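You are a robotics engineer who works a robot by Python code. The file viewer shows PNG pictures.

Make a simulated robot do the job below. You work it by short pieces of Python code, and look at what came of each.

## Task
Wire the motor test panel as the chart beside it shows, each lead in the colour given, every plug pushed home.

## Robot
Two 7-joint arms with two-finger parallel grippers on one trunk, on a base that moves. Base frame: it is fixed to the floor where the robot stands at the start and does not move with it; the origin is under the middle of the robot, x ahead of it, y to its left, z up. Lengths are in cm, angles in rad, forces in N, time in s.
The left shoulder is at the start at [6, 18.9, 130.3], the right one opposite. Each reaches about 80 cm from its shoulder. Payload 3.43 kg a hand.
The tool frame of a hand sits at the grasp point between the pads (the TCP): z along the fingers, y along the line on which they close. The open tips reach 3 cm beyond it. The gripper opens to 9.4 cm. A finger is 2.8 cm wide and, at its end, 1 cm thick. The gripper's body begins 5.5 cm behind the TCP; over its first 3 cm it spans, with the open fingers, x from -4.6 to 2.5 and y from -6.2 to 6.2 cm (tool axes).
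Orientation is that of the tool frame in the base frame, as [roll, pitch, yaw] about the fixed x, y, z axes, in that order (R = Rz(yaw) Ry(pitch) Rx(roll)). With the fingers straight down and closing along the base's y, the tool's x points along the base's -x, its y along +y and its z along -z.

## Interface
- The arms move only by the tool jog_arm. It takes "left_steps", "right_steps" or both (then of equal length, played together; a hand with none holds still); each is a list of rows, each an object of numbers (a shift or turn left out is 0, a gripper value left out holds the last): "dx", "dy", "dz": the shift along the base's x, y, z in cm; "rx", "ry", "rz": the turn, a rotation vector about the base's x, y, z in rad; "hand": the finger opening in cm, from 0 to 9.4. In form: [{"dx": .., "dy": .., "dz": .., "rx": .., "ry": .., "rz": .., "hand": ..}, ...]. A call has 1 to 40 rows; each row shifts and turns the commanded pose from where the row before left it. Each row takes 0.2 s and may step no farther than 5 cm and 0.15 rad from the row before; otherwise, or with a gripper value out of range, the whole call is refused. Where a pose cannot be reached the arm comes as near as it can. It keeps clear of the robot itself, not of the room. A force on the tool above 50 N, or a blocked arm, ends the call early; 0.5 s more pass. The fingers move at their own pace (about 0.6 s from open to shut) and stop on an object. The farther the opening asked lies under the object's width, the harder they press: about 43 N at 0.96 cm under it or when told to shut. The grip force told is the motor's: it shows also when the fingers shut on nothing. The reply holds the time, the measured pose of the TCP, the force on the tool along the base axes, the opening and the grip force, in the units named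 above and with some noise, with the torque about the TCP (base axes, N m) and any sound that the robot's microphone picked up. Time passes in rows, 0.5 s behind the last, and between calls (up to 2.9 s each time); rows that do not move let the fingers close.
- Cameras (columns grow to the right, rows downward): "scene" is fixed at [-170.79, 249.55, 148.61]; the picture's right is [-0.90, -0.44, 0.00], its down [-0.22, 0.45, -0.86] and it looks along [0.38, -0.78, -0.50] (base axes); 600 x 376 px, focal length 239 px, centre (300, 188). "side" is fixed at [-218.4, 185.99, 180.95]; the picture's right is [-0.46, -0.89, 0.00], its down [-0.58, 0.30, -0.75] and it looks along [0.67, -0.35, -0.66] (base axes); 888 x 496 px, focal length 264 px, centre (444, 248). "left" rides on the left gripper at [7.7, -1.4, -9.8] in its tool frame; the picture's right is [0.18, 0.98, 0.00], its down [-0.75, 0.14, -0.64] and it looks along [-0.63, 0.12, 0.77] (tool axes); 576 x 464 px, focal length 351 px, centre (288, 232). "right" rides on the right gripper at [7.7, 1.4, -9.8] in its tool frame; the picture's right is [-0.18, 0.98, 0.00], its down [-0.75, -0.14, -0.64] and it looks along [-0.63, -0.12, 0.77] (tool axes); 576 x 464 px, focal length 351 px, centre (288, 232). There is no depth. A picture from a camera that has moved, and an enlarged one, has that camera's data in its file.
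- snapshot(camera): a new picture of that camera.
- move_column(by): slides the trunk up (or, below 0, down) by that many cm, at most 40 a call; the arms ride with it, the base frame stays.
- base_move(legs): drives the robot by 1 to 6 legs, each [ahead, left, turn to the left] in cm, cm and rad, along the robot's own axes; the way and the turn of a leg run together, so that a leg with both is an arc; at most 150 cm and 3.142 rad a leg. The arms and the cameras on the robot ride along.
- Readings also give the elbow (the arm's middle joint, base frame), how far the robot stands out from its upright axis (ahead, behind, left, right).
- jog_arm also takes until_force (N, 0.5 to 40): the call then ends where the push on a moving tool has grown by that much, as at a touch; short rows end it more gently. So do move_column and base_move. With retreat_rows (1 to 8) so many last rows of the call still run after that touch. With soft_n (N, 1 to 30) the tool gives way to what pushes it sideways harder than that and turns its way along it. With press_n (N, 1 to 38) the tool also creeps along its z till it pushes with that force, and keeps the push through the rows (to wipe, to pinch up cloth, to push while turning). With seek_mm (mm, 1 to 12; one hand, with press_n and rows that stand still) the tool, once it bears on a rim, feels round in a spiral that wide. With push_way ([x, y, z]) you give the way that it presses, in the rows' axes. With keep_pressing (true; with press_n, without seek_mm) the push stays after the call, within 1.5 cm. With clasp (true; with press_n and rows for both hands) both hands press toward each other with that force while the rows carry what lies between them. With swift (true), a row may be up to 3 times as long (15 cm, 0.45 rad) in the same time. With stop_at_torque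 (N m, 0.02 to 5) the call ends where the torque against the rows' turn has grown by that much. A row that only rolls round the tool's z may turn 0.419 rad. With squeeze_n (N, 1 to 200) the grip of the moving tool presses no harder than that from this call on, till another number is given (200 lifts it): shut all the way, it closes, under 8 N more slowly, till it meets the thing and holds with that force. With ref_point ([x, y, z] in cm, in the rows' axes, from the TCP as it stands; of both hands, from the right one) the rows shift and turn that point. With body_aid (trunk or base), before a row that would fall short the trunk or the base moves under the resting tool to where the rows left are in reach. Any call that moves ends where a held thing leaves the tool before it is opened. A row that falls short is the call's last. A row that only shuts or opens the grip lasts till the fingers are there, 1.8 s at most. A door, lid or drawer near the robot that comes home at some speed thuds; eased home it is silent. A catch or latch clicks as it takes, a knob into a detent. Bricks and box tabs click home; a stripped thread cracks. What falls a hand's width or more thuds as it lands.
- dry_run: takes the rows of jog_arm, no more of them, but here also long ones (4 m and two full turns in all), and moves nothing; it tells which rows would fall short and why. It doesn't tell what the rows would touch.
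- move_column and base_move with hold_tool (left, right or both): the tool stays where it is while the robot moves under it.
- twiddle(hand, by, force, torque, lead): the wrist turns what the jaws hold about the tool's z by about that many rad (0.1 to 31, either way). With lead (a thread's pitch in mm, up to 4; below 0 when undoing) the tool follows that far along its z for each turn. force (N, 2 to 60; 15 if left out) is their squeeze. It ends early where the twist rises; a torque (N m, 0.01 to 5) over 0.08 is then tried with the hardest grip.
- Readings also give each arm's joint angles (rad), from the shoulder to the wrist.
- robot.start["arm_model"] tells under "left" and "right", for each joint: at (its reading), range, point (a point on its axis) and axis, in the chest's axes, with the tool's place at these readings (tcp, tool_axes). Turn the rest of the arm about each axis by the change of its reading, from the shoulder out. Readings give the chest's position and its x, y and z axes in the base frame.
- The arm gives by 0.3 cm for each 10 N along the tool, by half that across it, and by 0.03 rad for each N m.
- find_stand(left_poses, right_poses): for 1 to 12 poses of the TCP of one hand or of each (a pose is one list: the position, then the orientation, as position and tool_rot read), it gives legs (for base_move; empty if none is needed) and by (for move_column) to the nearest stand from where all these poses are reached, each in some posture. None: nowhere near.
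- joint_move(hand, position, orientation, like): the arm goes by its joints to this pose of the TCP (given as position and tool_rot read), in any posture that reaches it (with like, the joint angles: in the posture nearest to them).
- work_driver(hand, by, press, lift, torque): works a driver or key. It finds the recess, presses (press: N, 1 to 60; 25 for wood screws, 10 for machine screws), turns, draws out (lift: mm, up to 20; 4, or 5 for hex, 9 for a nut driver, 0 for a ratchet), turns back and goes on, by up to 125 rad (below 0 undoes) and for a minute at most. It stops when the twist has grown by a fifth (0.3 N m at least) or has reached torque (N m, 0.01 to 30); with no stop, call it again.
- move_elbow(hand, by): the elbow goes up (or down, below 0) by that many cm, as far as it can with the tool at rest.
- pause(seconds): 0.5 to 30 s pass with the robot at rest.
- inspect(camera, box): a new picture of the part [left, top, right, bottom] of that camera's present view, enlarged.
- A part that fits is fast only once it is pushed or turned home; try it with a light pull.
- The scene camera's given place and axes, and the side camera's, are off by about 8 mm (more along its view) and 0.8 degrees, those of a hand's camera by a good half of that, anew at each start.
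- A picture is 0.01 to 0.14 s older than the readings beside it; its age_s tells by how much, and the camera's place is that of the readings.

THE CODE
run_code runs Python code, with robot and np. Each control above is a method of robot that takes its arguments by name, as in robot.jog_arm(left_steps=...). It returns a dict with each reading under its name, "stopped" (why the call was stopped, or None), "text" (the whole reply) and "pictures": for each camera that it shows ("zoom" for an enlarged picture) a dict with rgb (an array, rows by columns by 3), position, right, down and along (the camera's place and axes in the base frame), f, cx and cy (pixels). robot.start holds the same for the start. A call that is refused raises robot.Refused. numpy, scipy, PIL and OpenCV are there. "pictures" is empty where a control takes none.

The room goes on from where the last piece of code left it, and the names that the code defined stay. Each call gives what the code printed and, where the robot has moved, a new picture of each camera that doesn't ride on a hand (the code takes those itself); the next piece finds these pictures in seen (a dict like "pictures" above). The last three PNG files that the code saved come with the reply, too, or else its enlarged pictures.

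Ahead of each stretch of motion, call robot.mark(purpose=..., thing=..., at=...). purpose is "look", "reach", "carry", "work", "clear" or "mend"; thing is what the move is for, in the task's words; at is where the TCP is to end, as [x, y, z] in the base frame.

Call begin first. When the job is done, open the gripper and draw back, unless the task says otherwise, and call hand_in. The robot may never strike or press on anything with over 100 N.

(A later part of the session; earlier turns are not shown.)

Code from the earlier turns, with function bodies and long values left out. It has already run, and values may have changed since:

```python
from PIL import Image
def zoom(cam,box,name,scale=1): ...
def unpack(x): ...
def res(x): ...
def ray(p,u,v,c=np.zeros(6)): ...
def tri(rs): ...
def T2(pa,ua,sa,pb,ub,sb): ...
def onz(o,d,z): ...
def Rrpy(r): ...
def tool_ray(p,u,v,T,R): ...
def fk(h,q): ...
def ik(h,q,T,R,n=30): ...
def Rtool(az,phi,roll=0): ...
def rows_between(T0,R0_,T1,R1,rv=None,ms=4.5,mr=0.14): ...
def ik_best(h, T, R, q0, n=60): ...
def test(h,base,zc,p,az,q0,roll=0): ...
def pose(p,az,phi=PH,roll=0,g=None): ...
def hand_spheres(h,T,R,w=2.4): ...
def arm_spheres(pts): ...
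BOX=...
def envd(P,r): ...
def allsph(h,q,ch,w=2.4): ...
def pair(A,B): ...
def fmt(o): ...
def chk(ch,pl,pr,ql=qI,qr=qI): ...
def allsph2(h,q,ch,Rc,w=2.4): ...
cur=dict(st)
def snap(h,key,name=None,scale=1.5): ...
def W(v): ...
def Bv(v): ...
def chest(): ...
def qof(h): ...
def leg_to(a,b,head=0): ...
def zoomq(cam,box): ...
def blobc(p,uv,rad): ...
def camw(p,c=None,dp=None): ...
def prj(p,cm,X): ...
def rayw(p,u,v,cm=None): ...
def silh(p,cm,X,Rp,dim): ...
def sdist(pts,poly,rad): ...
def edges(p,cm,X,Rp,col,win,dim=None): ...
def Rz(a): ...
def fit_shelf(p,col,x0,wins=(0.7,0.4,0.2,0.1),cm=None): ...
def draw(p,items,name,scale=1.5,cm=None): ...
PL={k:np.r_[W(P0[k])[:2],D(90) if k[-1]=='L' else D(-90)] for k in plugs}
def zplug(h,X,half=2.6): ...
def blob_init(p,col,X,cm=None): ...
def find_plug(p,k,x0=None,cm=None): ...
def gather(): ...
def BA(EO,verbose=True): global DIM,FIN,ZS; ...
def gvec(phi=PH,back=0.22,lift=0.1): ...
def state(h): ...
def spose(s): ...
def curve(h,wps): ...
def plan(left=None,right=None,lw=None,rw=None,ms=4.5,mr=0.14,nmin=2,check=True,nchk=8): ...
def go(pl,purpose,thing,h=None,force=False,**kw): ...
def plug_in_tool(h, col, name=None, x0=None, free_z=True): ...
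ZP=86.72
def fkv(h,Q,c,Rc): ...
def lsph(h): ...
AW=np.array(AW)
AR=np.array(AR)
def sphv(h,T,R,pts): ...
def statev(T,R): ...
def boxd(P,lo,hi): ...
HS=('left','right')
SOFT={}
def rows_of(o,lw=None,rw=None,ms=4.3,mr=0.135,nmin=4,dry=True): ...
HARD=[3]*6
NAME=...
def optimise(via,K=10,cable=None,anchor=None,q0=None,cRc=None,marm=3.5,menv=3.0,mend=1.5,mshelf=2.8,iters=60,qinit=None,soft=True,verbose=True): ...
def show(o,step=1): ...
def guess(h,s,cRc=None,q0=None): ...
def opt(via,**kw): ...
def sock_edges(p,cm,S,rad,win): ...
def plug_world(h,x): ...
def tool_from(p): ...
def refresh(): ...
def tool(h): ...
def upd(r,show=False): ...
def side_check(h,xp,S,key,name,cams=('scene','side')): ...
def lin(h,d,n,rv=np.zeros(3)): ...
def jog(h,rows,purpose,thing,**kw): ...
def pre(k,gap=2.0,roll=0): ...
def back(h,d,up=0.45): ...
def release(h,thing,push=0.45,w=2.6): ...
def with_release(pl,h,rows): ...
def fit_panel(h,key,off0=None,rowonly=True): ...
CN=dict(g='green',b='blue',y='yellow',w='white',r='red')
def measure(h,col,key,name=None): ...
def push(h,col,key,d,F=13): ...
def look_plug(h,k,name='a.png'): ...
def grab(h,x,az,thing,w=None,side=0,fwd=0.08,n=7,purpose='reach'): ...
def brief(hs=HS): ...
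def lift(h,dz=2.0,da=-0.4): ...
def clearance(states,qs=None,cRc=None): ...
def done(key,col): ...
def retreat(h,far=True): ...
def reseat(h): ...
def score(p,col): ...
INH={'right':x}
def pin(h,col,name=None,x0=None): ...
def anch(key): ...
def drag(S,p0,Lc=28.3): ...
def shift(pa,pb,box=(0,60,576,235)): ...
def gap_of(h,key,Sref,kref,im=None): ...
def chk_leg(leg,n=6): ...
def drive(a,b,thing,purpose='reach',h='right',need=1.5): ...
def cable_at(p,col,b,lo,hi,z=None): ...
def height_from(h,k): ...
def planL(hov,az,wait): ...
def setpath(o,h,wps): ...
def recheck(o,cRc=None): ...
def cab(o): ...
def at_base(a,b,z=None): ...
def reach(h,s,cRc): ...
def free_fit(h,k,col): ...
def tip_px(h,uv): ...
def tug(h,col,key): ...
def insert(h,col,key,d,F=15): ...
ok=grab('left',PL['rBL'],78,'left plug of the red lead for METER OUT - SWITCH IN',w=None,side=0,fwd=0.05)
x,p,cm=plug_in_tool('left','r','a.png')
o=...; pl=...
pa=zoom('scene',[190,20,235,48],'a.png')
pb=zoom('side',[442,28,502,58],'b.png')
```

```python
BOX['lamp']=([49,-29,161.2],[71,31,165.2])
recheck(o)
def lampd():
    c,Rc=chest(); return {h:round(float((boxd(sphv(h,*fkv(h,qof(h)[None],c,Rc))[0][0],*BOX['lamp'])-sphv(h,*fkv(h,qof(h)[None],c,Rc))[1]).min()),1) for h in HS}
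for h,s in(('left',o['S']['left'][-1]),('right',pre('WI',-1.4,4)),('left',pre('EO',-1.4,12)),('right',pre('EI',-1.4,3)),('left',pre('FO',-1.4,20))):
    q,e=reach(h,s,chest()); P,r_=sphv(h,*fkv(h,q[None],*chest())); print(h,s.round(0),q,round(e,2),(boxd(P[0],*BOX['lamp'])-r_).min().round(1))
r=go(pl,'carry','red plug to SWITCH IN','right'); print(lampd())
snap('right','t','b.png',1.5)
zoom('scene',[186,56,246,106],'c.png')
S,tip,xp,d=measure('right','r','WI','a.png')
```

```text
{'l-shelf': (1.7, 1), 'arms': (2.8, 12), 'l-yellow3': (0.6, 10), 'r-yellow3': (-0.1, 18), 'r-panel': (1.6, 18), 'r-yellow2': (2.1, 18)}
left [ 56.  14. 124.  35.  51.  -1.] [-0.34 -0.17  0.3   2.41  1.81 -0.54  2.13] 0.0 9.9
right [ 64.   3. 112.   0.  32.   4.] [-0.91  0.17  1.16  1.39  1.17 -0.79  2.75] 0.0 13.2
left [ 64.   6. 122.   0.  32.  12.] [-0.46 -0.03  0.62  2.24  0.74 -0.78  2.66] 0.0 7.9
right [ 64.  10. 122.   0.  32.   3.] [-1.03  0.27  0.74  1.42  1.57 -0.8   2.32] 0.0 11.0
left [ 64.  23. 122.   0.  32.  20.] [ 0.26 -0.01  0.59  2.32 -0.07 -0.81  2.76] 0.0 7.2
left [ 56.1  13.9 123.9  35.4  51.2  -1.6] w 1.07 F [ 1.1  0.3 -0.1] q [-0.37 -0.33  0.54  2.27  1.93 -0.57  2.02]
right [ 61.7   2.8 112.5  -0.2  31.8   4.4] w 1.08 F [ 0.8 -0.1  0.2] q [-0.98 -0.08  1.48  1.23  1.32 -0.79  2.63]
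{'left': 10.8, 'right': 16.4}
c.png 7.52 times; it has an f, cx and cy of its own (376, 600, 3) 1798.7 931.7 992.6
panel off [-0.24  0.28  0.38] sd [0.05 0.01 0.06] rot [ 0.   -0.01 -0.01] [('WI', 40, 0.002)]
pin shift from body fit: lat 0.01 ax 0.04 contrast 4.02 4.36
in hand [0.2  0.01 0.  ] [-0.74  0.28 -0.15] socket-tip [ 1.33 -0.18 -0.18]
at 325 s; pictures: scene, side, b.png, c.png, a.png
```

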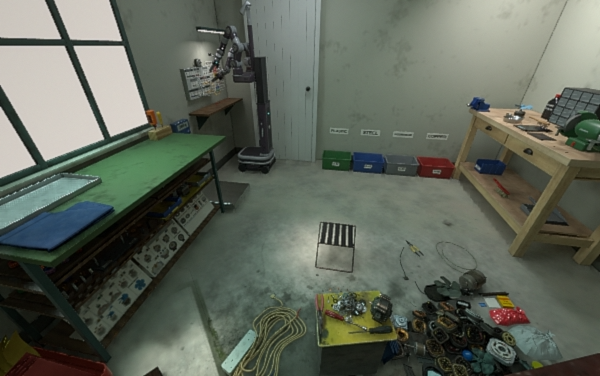

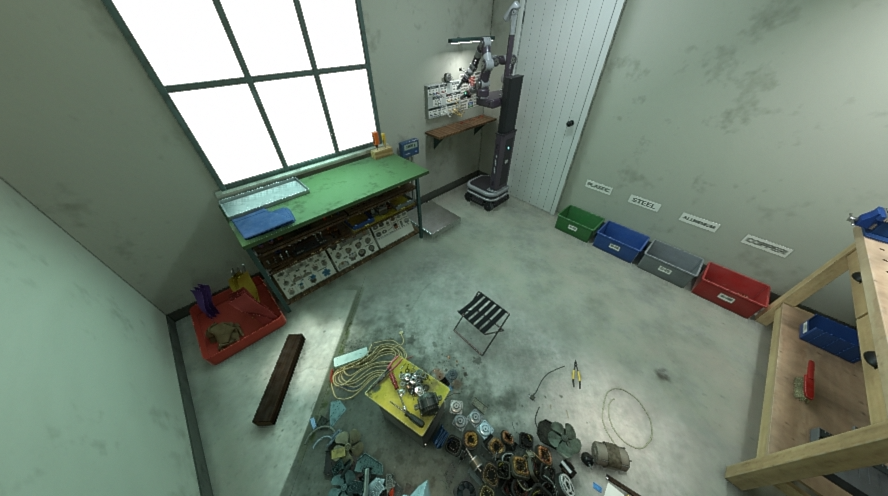

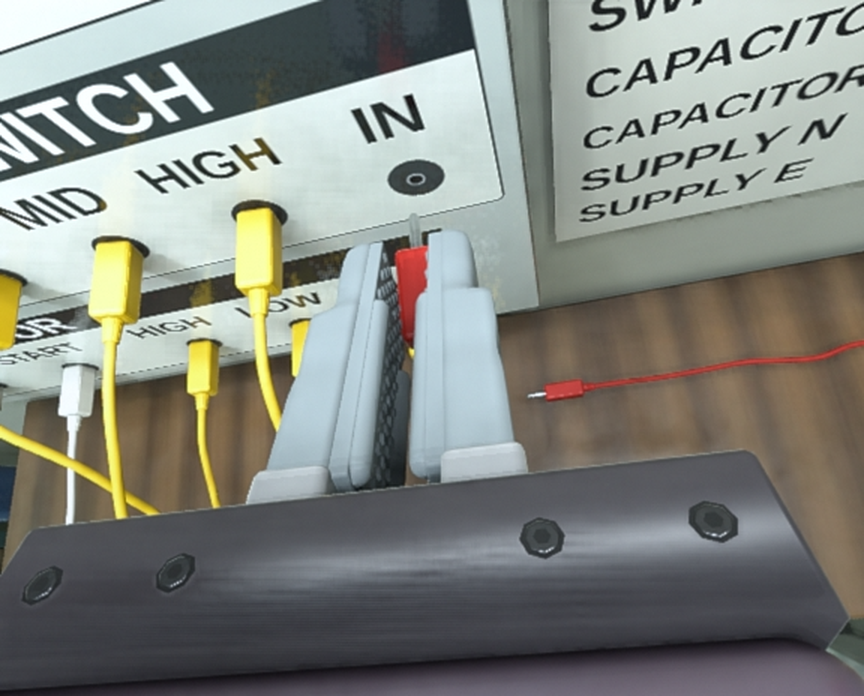

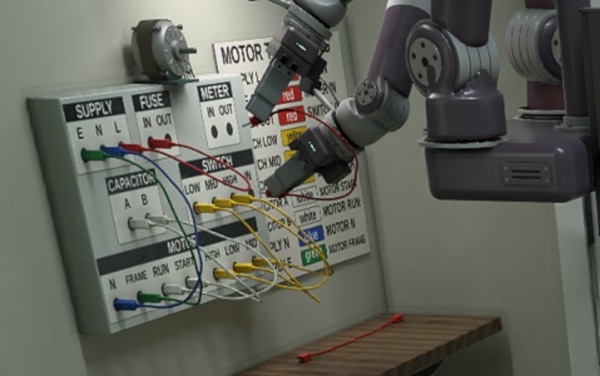

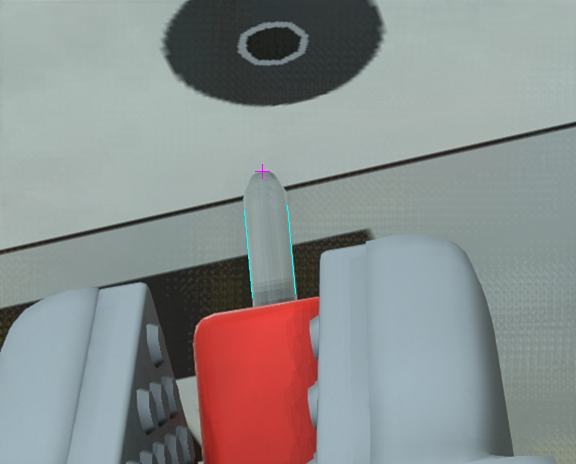

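```python
def tug(h,col,key):
    res_=max(0,-W(cur[h+'_ft_force'])[0]); L=float(np.clip((res_+3.5)/19,0.35,0.62))
    r=jog(h,lin(h,[-L,0,0],int(np.ceil(L/0.09))),'work','light pull on the %s plug in %s'%(CN[col],NAME[key]),until_force=float(np.clip(res_+2.0,4,9)))
    print('stopped' if r['stopped'] else 'ran out'); return True
d=d+[0,0,0.04]
t=robot.dry_run(right_steps=lin('right',[3.4,0,0],4))['text']; print(t)
if t.startswith('every'):
    ok=insert('right','r','WI',d); print(ok)
    snap('right','t','b.png',1.5); snap('left','t','a.png',1.5)
```

```text
every row is in reach
  >> heard: snap
  >> stopped in row 19 (right hand): the force on the tool changed by as much as was asked; the commanded pose now lies on the row's line, as far along as the tool got
right [ 64.47   2.69 112.21   0.04  32.47   4.24] w 1.08 F [-5.4  0.1  1. ] M [0.   0.15 0.  ]
went in 1.41 snap True
right [ 64.65   2.73 112.23   0.06  31.92   4.36] w 1.08 F [ 3.2 -0.7 -0.1] M [ 0.01 -0.04 -0.02]
ran out
True
at 331 s; pictures: scene, side, b.png, a.png
```

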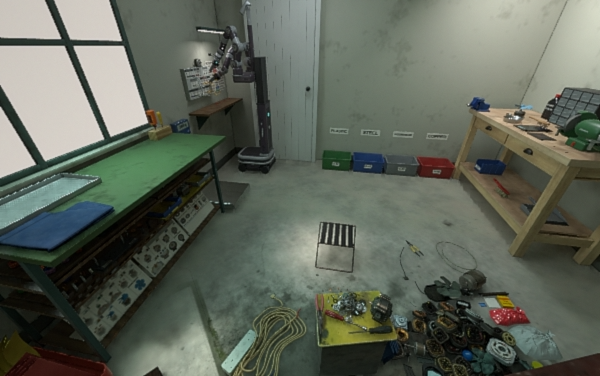

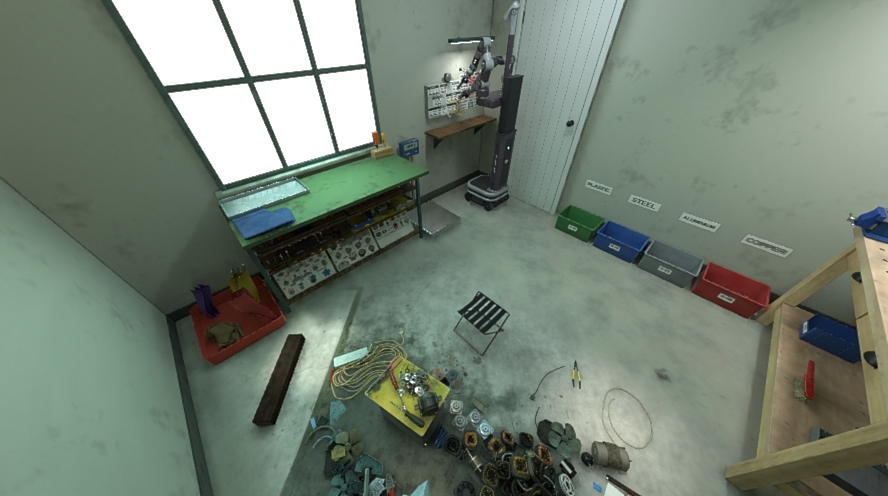

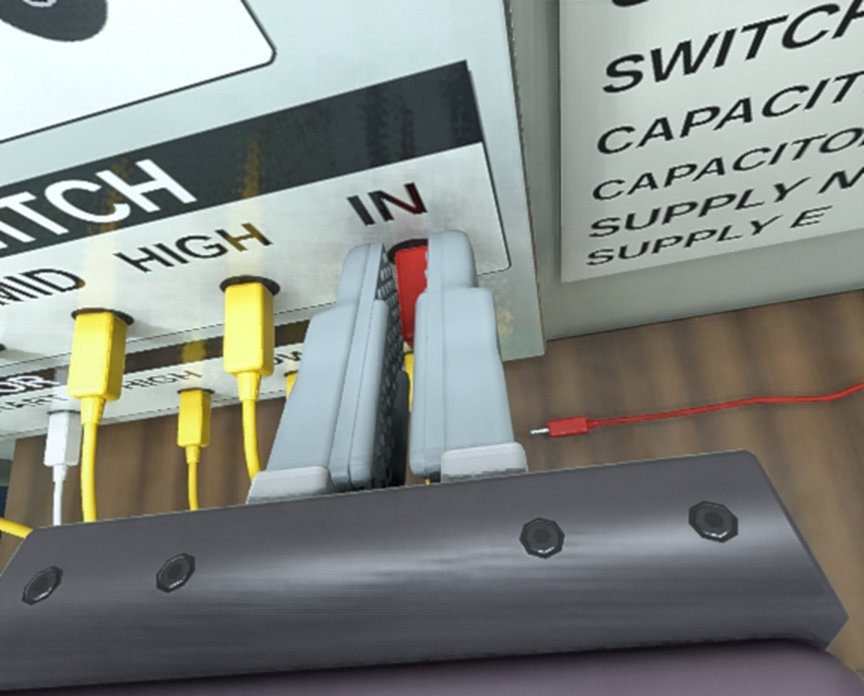

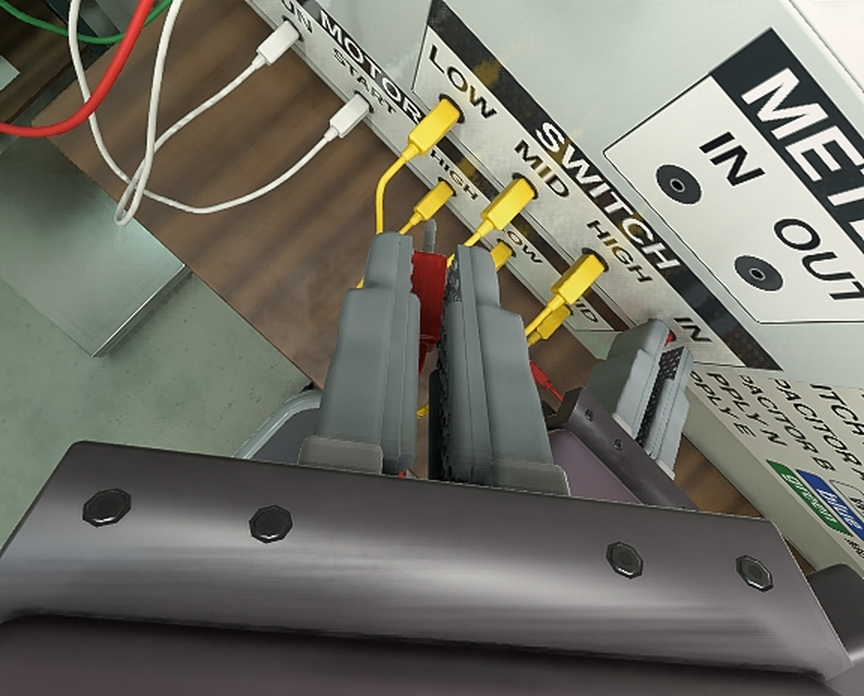

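```python
for k in('WM','WH'): gap_of('right',k,S,'WI')
K=16; s0=state('right')
o=opt({'right':[(1,s0+[-2.0,-0.1,0.9,0,0,0],[.5,.8,.6,.2,.2,.2]),(2,s0+[-4.4,-1.3,1.9,0,0,0],[.3,.6,.4,.15,.05,.1]),(4,[58,-5.5,113.5,-12,36,5],[.2,.2,.2,.02,.01,.01]),(K-1,[63.2,-35.3,ZP+4.8,-74,33,0],[.1,.1,.1,.03,.03,.03]),(K,[63.9,-37.2,ZP+2.6,-78,32,0],HARD)],
       'left':[(3,state('left'),[.1,.1,.1,.03,.03,.02]),(K-2,pre('EO',3.5,12)+[0,0.5,0.4,0,0,0],[.05,.2,.2,.05,.05,0]),(K,pre('EO',1.5,12),[3,3,3,3,3,.03])]},K=K,cable=25,anchor=('left',anch('WI')),mshelf=2.4)
recheck(o); show(o); pl=rows_of(o,ms=4.0)
```

```text
WM gap 0.02 roll 21 tilt [ 0.31 -0.04] disc pts 24 edge pts 57
WH gap 0.10 roll 14 tilt [0.26 0.3 ] disc pts 24 edge pts 48
costs [np.float64(2.03), np.float64(2.02), np.float64(2.02)] {'l-panel': (1.6, 16), 'r-panel': (0.6, 1), 'r-shelf': (2.6, 16), 'r-pWI': (0.7, 1), 'r-yellow3': (1.3, 1), 'r-chest': (2.5, 4), 'arms': (3.5, 2)} cable 17.4..10.5
   right end [ 63.9 -37.2  89.3 -78.   32.   -0. ] q [-0.16  1.07  1.15  0.65  1.7  -1.02  2.82]
   left end [ 61.6   5.7 121.9   0.   32.   13.2] q [-0.57 -0.12  0.68  2.29  0.86 -0.82  2.62]
{'r-panel': (0.6, 1), 'r-pWI': (0.7, 1), 'r-yellow3': (1.3, 1), 'arms': (2.5, 1), 'l-panel': (1.6, 16)}
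[[ 57  14 124  35  51   1  63   3 114   0  29   4  17   3]
 [ 57  14 124  33  51   2  61   1 115  -2  29   4  17   3]
 [ 57  14 124  32  50   3  59  -2 114  -7  31   3  17   5]
 [ 57  13 124  29  48   3  59  -5 113 -13  33   2  17   5]
 [ 57  13 124  27  47   4  58  -8 112 -19  34   1  16   4]
 [ 57  12 124  24  46   5  59 -11 110 -25  35   0  16   4]
 [ 58  11 123  21  45   5  59 -14 108 -31  35  -2  15   4]
 [ 58  10 123  18  43   6  60 -16 106 -36  35  -3  15   3]
 [ 58  10 123  15  42   7  60 -19 104 -42  35  -3  14   4]
 [ 59   9 123  13  40   8  61 -22 102 -48  35  -4  14   5]
 [ 59   8 123  10  39   9  61 -24 100 -53  34  -4  13   6]
 [ 59   7 123   8  37  10  62 -27  98 -59  34  -4  13   8]
 [ 60   7 122   5  36  11  62 -30  96 -64  33  -4  12   9]
 [ 60   6 122   3  34  12  63 -32  94 -69  33  -3  12  11]
 [ 61   6 122   1  33  12  63 -35  91 -74  32  -2  11  12]
 [ 62   6 122   0  32  13  64 -37  89 -78  32   0  10  14]]
n 16 every row is in reach
at 331 s; pictures: scene, side, 971_zoom.png, 973_zoom.png
```

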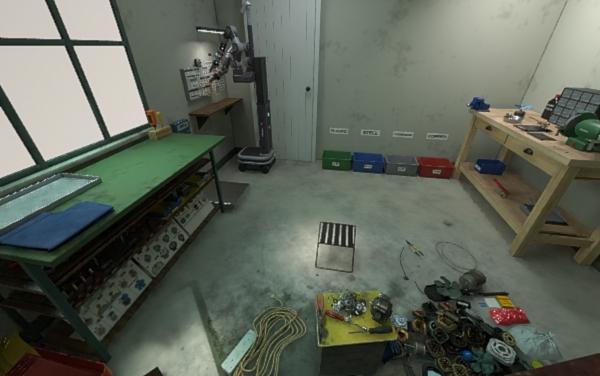

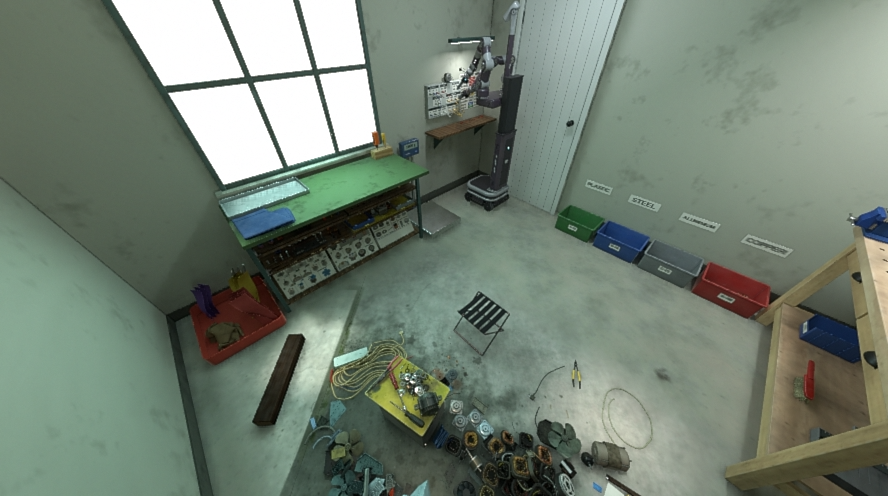

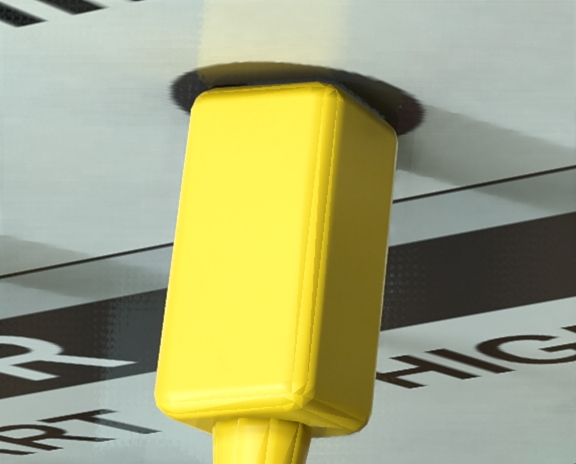

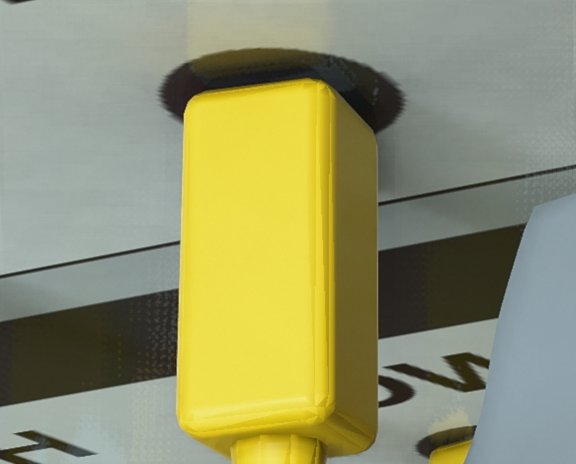

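```python
pl=with_release(pl,'right',release('right','red plug in SWITCH IN',0.5,w=2.7))
r=go(pl,'carry','red plug to METER OUT','left'); print(lampd())
snap('left','t','b.png',1.5)
zoom('scene',[186,56,246,106],'c.png')
S,tip,xp,d=measure('left','r','EO','a.png')
```

```text
left [ 61.5   5.6 121.6  -0.2  32.   13.2] w 1.07 F [ 0.7 -0.4  0.4] q [-0.57 -0.32  0.95  2.14  0.92 -0.77  2.52]
right [ 64.4 -37.2  89.1 -78.   32.2  -0.2] w 2.68 F [-1.   0.1 -0.3] q [-0.16  1.1   1.14  0.61  1.72 -1.02  2.78]
{'left': 12.0, 'right': 18.7}
c.png 7.52 times; it has an f, cx and cy of its own (376, 600, 3) 1798.7 931.7 992.6
panel off [-0.31  0.34  0.22] sd [0.02 0.01 0.02] rot [-0.02  0.05  0.04] [('EI', 40, 0.003), ('EO', 40, 0.003)]
pin shift from body fit: lat -0.02 ax 0.02 contrast 6.86 4.44
in hand [ 0.11 -0.02 -0.03] [-0.18  0.79 -0.49] socket-tip [1.66 0.09 0.14]
at 336 s; pictures: scene, side, b.png, c.png, a.png
```

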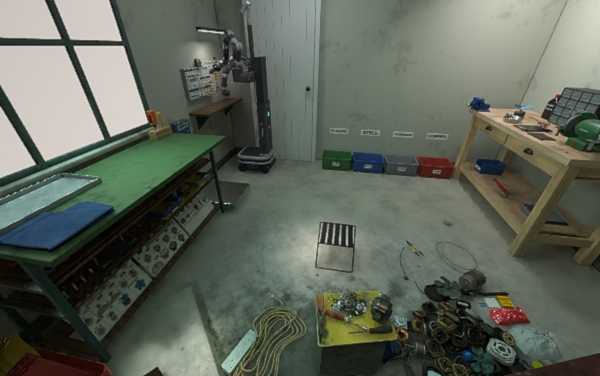

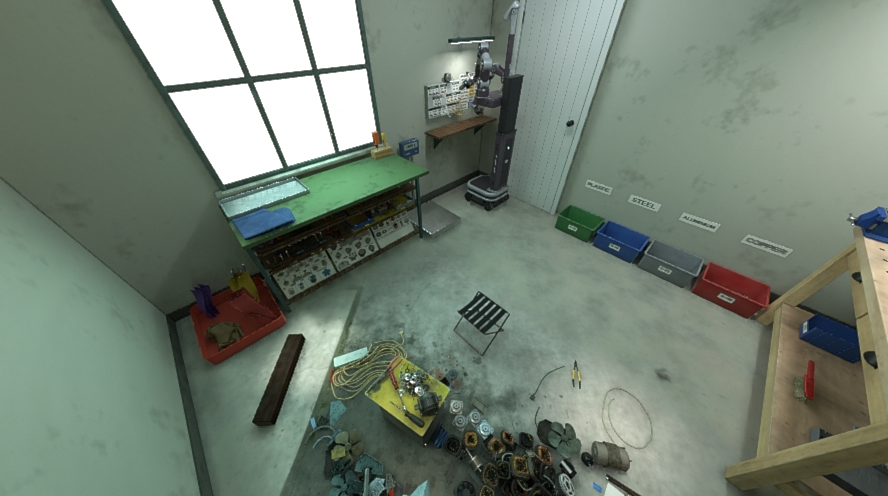

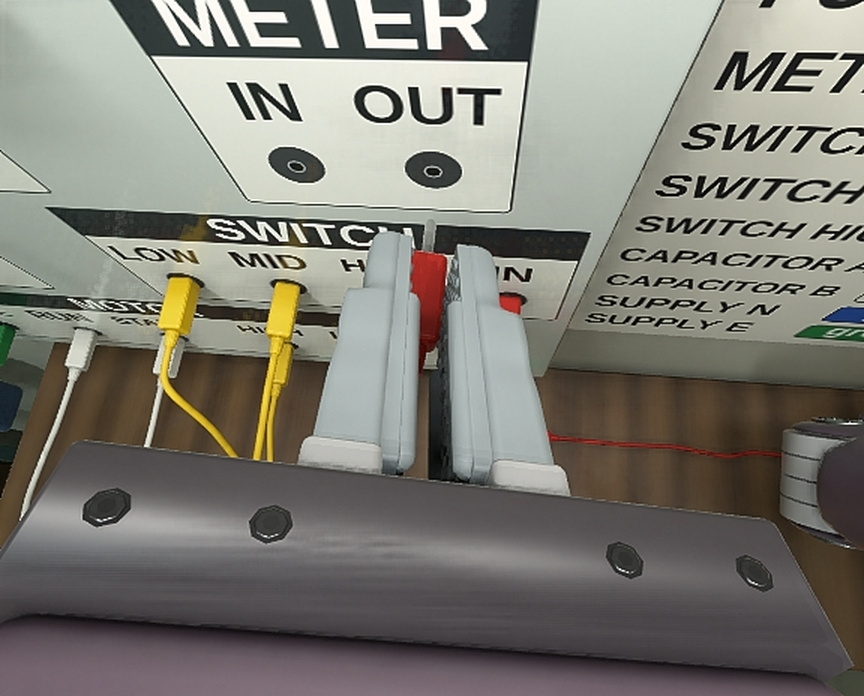

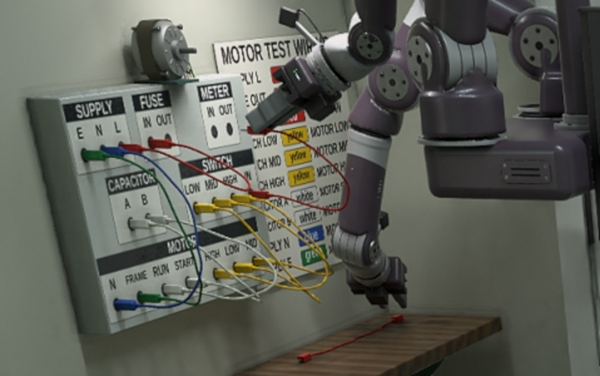

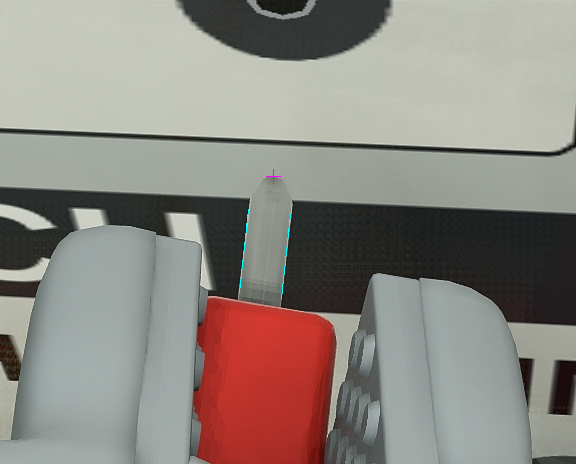

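```python
d=d+[0,0,0.04]
t=robot.dry_run(left_steps=lin('left',[3.7,0,0.2],4))['text']; print(t)
if t.startswith('every'):
    ok=insert('left','r','EO',d,F=17); print(ok)
    p1=zoomq('left',[250,125,330,189]); Image.fromarray(p1['rgb'].astype(np.uint8)).save('b.png'); snap('right','t','c.png',1.5)
    x=look_plug('right','rCR')
```

```text
every row is in reach
  >> heard: snap
  >> stopped in row 19 (left hand): the force on the tool changed by as much as was asked; the commanded pose now lies on the row's line, as far along as the tool got
left [ 64.7    5.72 121.85  -0.33  32.56  13.12] w 1.07 F [-7.3 -2.2 -0.7] M [-0.02  0.1  -0.06]
went in 1.57 snap True
left [ 64.56   5.81 121.87  -0.38  32.3   13.11] w 1.07 F [ 5.5  0.3 -4.7] M [-0.09  0.07 -0.03]
ran out
True
rCR [ 64.36 -37.77] -89.6 35 0.005
at 342 s; pictures: scene, side, b.png, c.png, a.png
```

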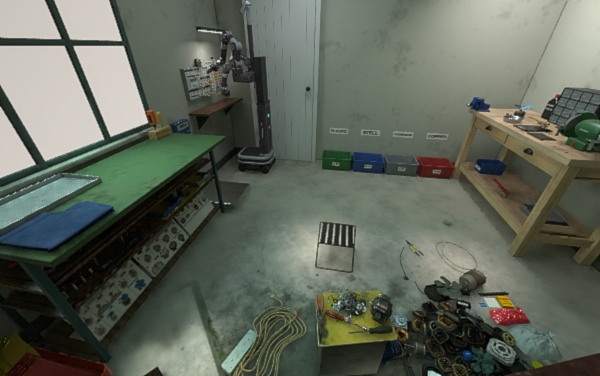

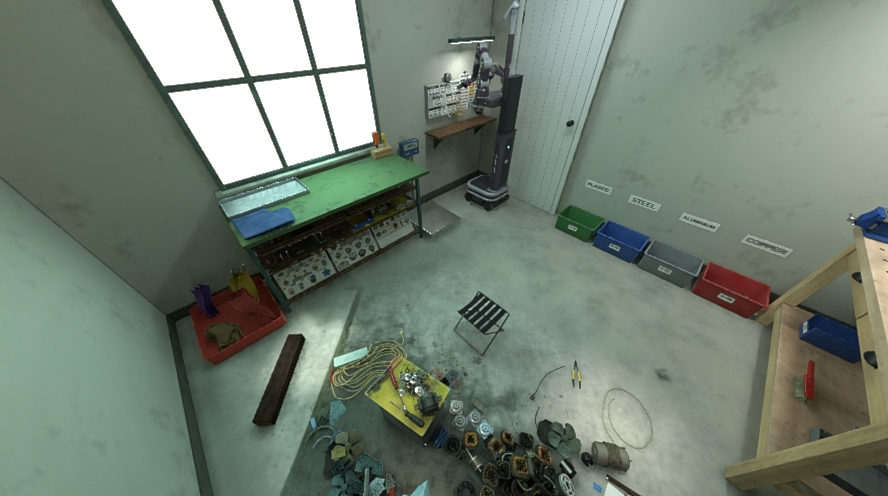

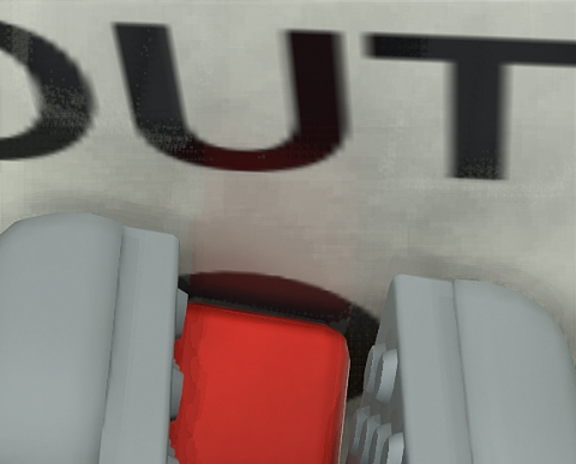

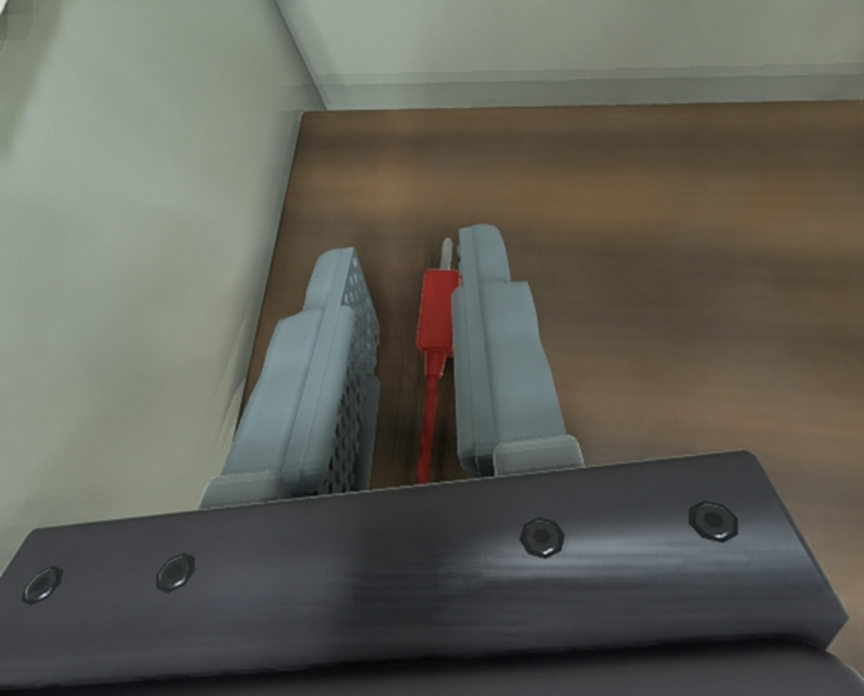

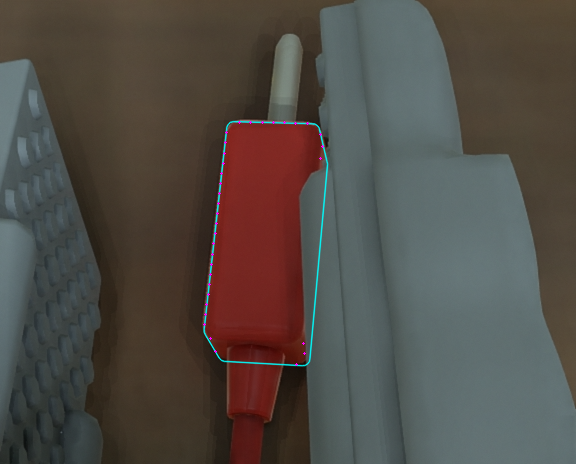

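```python
rows=release('left','red plug in METER OUT',0.62,w=2.6)
r=upd(robot.jog_arm(left_steps=rows)); brief(['left'])
p1=zoomq('left',[250,125,330,189]); Image.fromarray(p1['rgb'].astype(np.uint8)).save('b.png')
gap_of('left','EO',S,'EO')
SOFT['red2']=([48.5,1.5,108],[66,6.3,122.5])
x=look_plug('right','rCR')
ok=grab('right',PL['rCR'],-80,'right plug of the red lead for FUSE OUT - METER IN',w=None,side=0,fwd=-0.1); print(ok)
x,p,cm=plug_in_tool('right','r','a.png'); print(x[:3],np.degrees(x[3:])); INH['right']=x.copy()
```

```text
left [ 64.9   5.8 122.1   0.1  31.9  13.2] w 2.61 F [-3.3  0.3  1.8] q [-0.49 -0.25  0.93  2.02  0.9  -0.7   2.47]
EO gap 0.04 roll 11 tilt [ 0.09 -0.22] disc pts 27 edge pts 51
rCR [ 64.35 -37.93] -89.5 41 0.006
every row is in reach
  >> stopped in row 7 (right hand): the force on the tool changed by as much as was asked; the commanded pose now lies on the row's line, as far along as the tool got
left [ 64.8   5.8 122.    0.3  32.   13.3] w 2.6 F [-1.2  1.2 -0.8] q [-0.49 -0.26  0.93  2.02  0.9  -0.7   2.46]
right [ 64.3 -37.9  86.6 -79.8  32.2  -0.3] w 2.68 F [ 0.7 -0.4 -0.2] q [-0.15  1.23  1.06  0.54  1.75 -1.03  2.77]
touch z 86.61 -> [ 64.35 -37.62  86.52 -79.85  32.28  -0.38] w 1.08 grip 42.9
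True
[0.31 0.05 0.02] [-0.56  0.48  0.75]
at 345 s; pictures: scene, side, b.png, a.png
```

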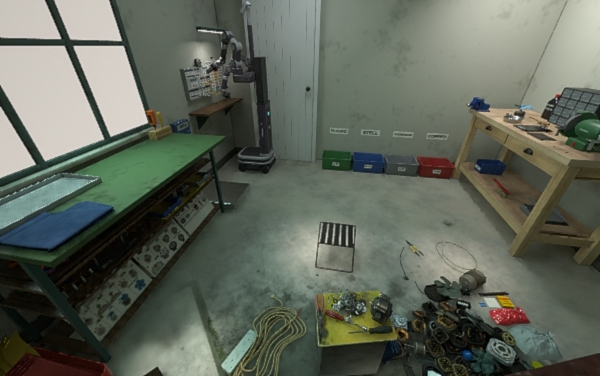

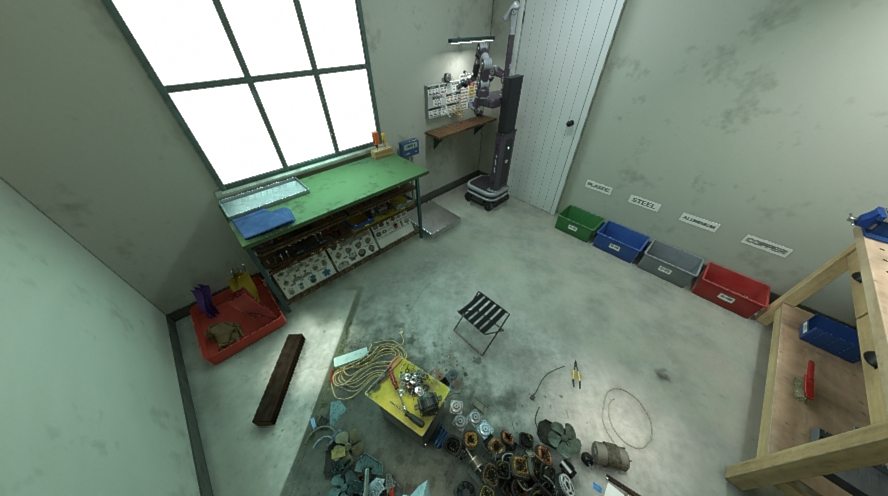

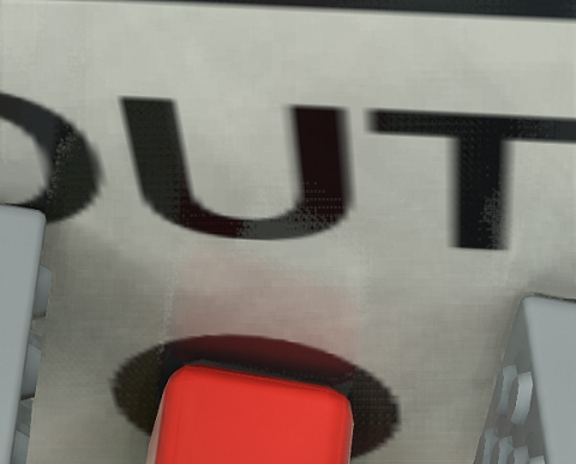

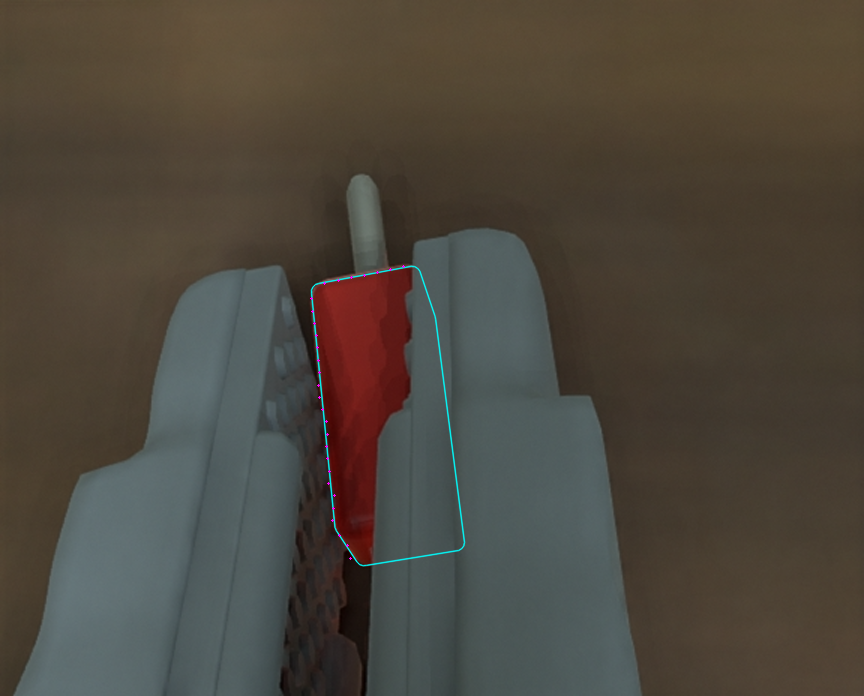

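```python
wait=np.array([63.3,-35.8,91,-82,74,-3.]); K=16; s0=state('right')
oo={'S':{'right':np.zeros((K,6))}}; rp=[(1,s0+[-0.1,0.2,1.5,0,1,0]),(4,[63.8,-36.8,90.2,-80.5,46,-1]),(10,wait),(K,wait)]
setpath(oo,'right',rp); dr=drag(oo['S']['right'],PL['rCL']); print(dr,PL['rCL']); az=76
o=opt({'left':retreat('left',False)+[(K-1,[dr[0]-1.2,dr[1]-2.0,ZP+5,az-3,33,0],[.1,.1,.1,.03,.03,.03]),(K,[dr[0]-0.3,dr[1]-0.7,ZP+2.6,az,32,0],HARD)],
       'right':[(k,oo['S']['right'][k-1],[1,1,1,.3,.3,.1]) for k in(1,2,4,6,8,10,13,16)]},K=K,mshelf=2.2)
setpath(o,'right',rp); show(o); recheck(o); pl=rows_of(o,ms=4.0,lw=(0.6,2.9))
```

```text
[64.15 -1.89  1.53] [64.   -1.88  1.57]
costs [np.float64(2.05), np.float64(1.99), np.float64(30.22)] {'l-panel': (0.7, 1), 'l-shelf': (2.6, 16), 'l-pEO': (1.0, 1), 'l-red2': (0.6, 5), 'r-wall': (2.5, 16), 'r-shelf': (1.3, 1), 'arms': (3.5, 16)} 
   left end [63.8 -2.6 89.3 76.  32.  -0. ] q [-0.8   1.73  0.09  0.68  2.32 -1.41  2.6 ]
   right end [ 63.3 -35.8  91.  -81.9  74.1  -1.5] q [ 0.16  0.63  1.28  0.77  2.52 -0.48  1.82]
[[ 63   6 124   1  30  14  64 -37  88 -80  33   0  14]
 [ 60   5 125   2  28  13  64 -37  89 -80  36   0  14]
 [ 59   4 125   4  27  12  64 -37  90 -80  41  -1  13]
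 [ 58   2 124   7  26  10  64 -37  90 -80  46  -1  11]
 [ 58   0 123  11  26   9  64 -37  90 -81  51  -1  10]
 [ 59  -1 121  16  26   8  64 -36  91 -81  57  -2   8]
 [ 59  -2 118  21  27   7  63 -36  91 -81  63  -2   8]
 [ 59  -2 115  27  27   7  63 -36  91 -82  69  -3   7]
 [ 60  -3 112  33  28   6  63 -36  91 -82  73  -3   6]
 [ 60  -3 109  39  28   6  63 -36  91 -82  74  -3   5]
 [ 60  -3 106  45  28   5  63 -36  91 -82  74  -3   4]
 [ 61  -3 102  52  29   4  63 -36  91 -82  74  -3   5]
 [ 61  -3  99  58  29   3  63 -36  91 -82  74  -3   5]
 [ 62  -3  95  64  30   2  63 -36  91 -82  74  -3   5]
 [ 63  -3  92  70  31   1  63 -36  91 -82  74  -3   4]
 [ 64  -3  89  76  32   0  63 -36  91 -82  74  -3   3]]
{'l-panel': (0.7, 1), 'l-pEO': (1.0, 1), 'l-red2': (0.6, 5), 'r-shelf': (1.3, 1), 'arms': (3.4, 16), 'r-wall': (2.2, 10)}
n 15 every row is in reach
at 345 s; pictures: scene, side
```

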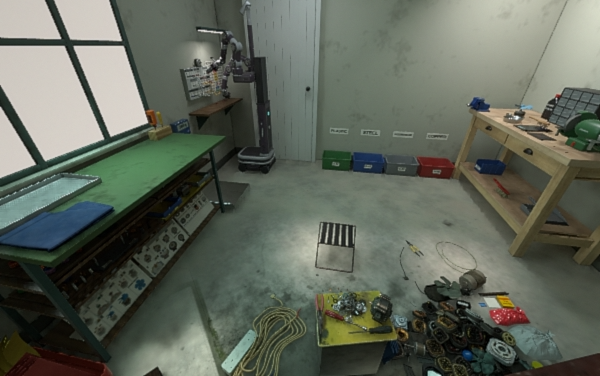

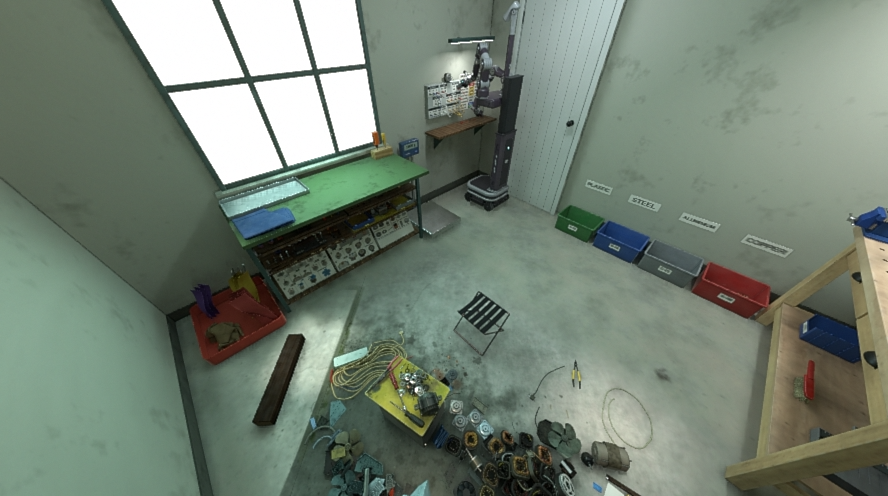

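```python
pa=zoom('scene',[200,62,230,96],'a.png'); pb=zoom('side',[445,80,485,118],'b.png')
```

```text
a.png 11.06 times; it has an f, cx and cy of its own (376, 600, 3) 2645.1 1240.0 1393.4
b.png 13.05 times; it has an f, cx and cy of its own (496, 888, 3) 3447.5 169.9 2192.8
at 345 s; pictures: a.png, b.png
```

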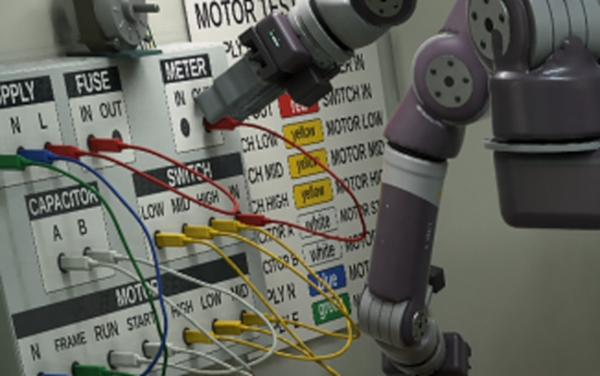

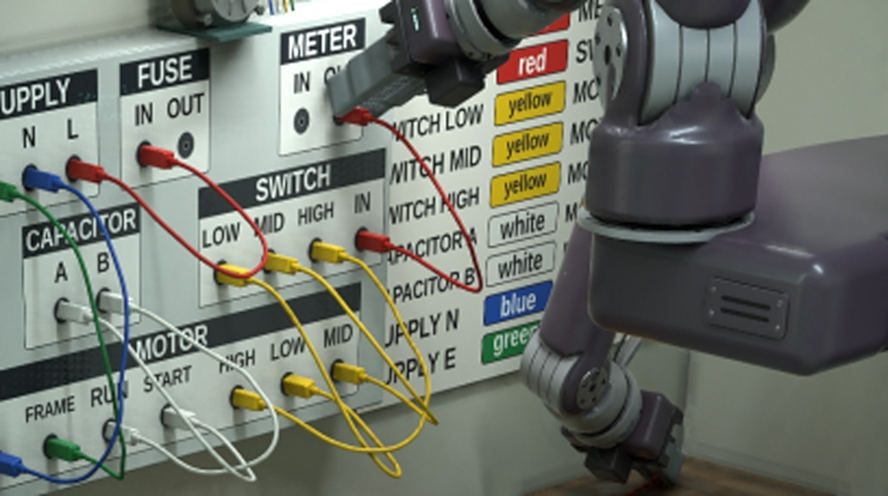

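```python
X1,e=T2(pb,(478,290),1,pa,(360,238),1); print(X1,e)
if X1[1]>1.0:
    r=go(pl,'reach','left plug of the red lead for FUSE OUT - METER IN','left')
    snap('left','t','b.png',1.5)
    zoom('side',[420,76,490,132],'c.png')
    x=look_plug('left','rCL'); free_fit('left','rCL','r')
```

```text
[ 52.2    3.07 110.62] [0.02 0.02]
left [63.6 -2.7 89.3 75.7 31.7  0.3] w 2.87 F [-0.4  0.3  1. ] q [-0.8   1.62  0.28  0.59  2.32 -1.42  2.59]
right [ 63.4 -36.1  91.2 -82.   73.8  -2.7] w 1.11 F [ 0.9  1.4 -0.5] q [ 0.15  0.74  0.9   1.15  2.38 -0.42  1.98]
c.png 8.86 times; it has an f, cx and cy of its own (496, 888, 3) 2339.4 346.6 1523.4
rCL [63.82 -2.21] 87.5 52 0.004
rCL shift [ 0.02  0.05 -0.12] rot [ 1.13  2.51 -0.34] sd [0.01 0.02 0.05] [0.34 1.26 0.23] res 0.0007806971263293383
at 350 s; pictures: scene, side, b.png, c.png, a.png
```

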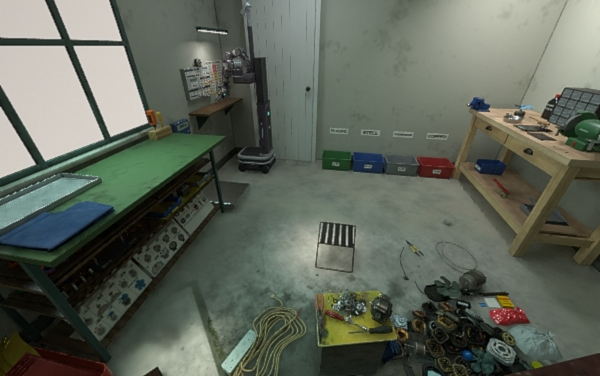

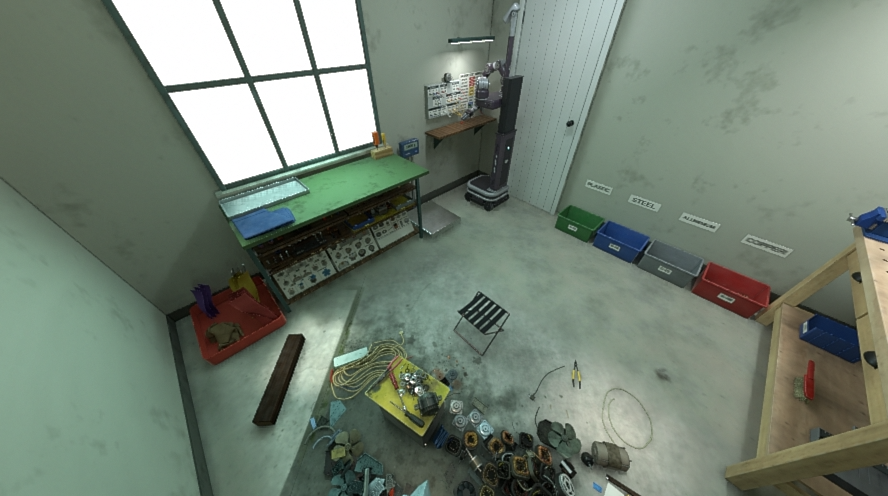

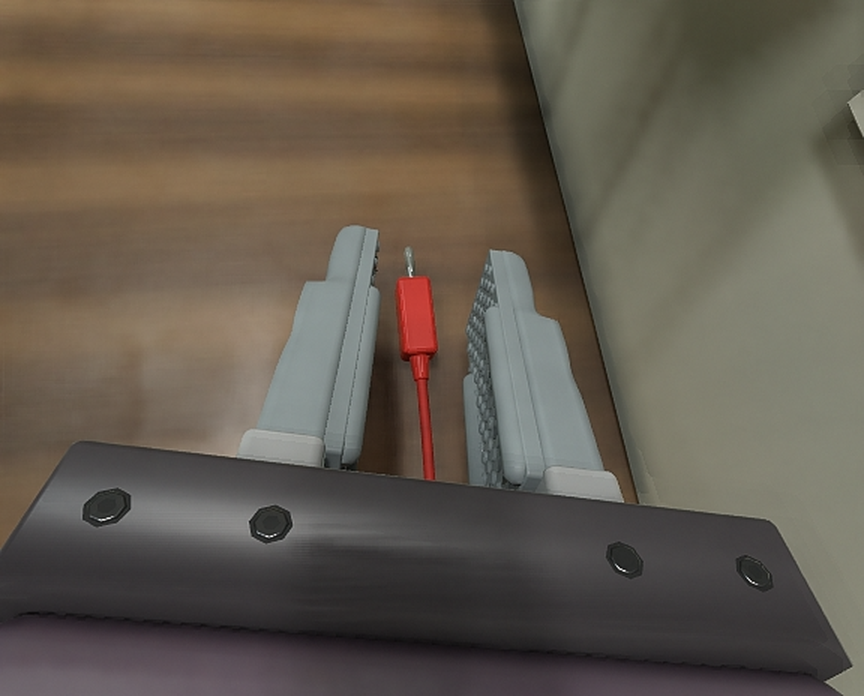

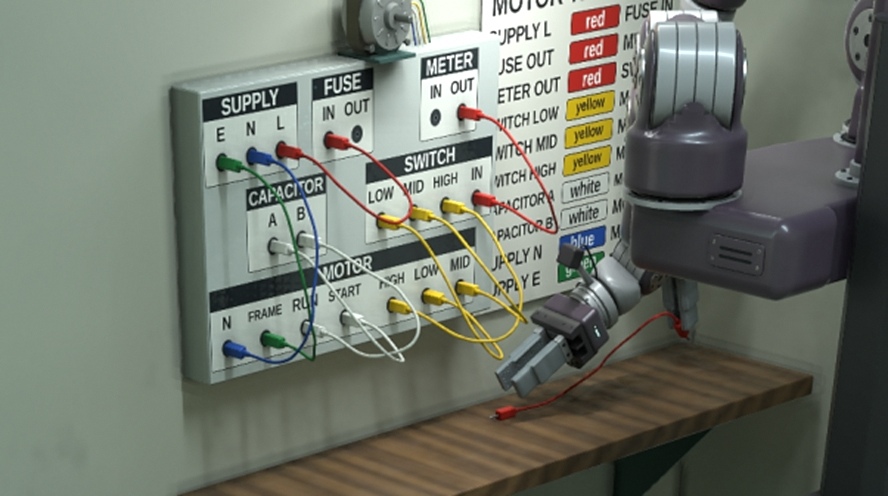

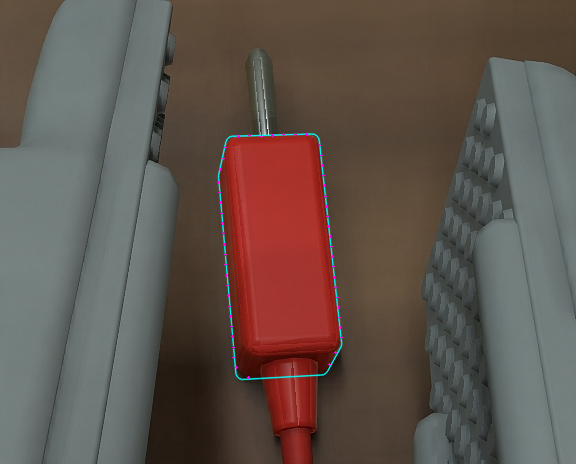

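```python
ok=grab('left',PL['rCL'],76,'left plug of the red lead for FUSE OUT - METER IN',w=None,side=0,fwd=0.0); print(ok)
x,p,cm=plug_in_tool('left','r','c.png'); print(x[:3],np.degrees(x[3:])); INH['left']=x.copy()
pa=zoom('scene',[190,54,210,72],'a.png'); pb=zoom('side',[436,69,460,87],'b.png')
```

```text
every row is in reach
  >> stopped in row 7 (left hand): the force on the tool changed by as much as was asked; the commanded pose now lies on the row's line, as far along as the tool got
left [64.  -2.1 86.6 76.3 31.7 -0.1] w 2.87 F [-0.6  1.5  0.4] q [-0.79  1.8   0.18  0.47  2.32 -1.45  2.56]
right [ 63.4 -36.1  91.1 -82.   73.8  -2.7] w 1.11 F [ 0.2 -0.6 -0.3] q [ 0.15  0.74  0.9   1.15  2.39 -0.42  1.98]
touch z 86.55 -> [63.98 -2.16 86.77 76.38 32.16 -0.26] w 1.06 grip 43.2
True
[ 0.13 -0.01 -0.02] [-0.32  1.05 -0.3 ]
a.png 16.00 times; it has an f, cx and cy of its own (376, 600, 3) 3826.9 1900.0 2188.0
b.png 16.00 times; it has an f, cx and cy of its own (496, 888, 3) 4225.9 380.0 2968.0
at 353 s; pictures: scene, side, c.png, a.png, b.png
```

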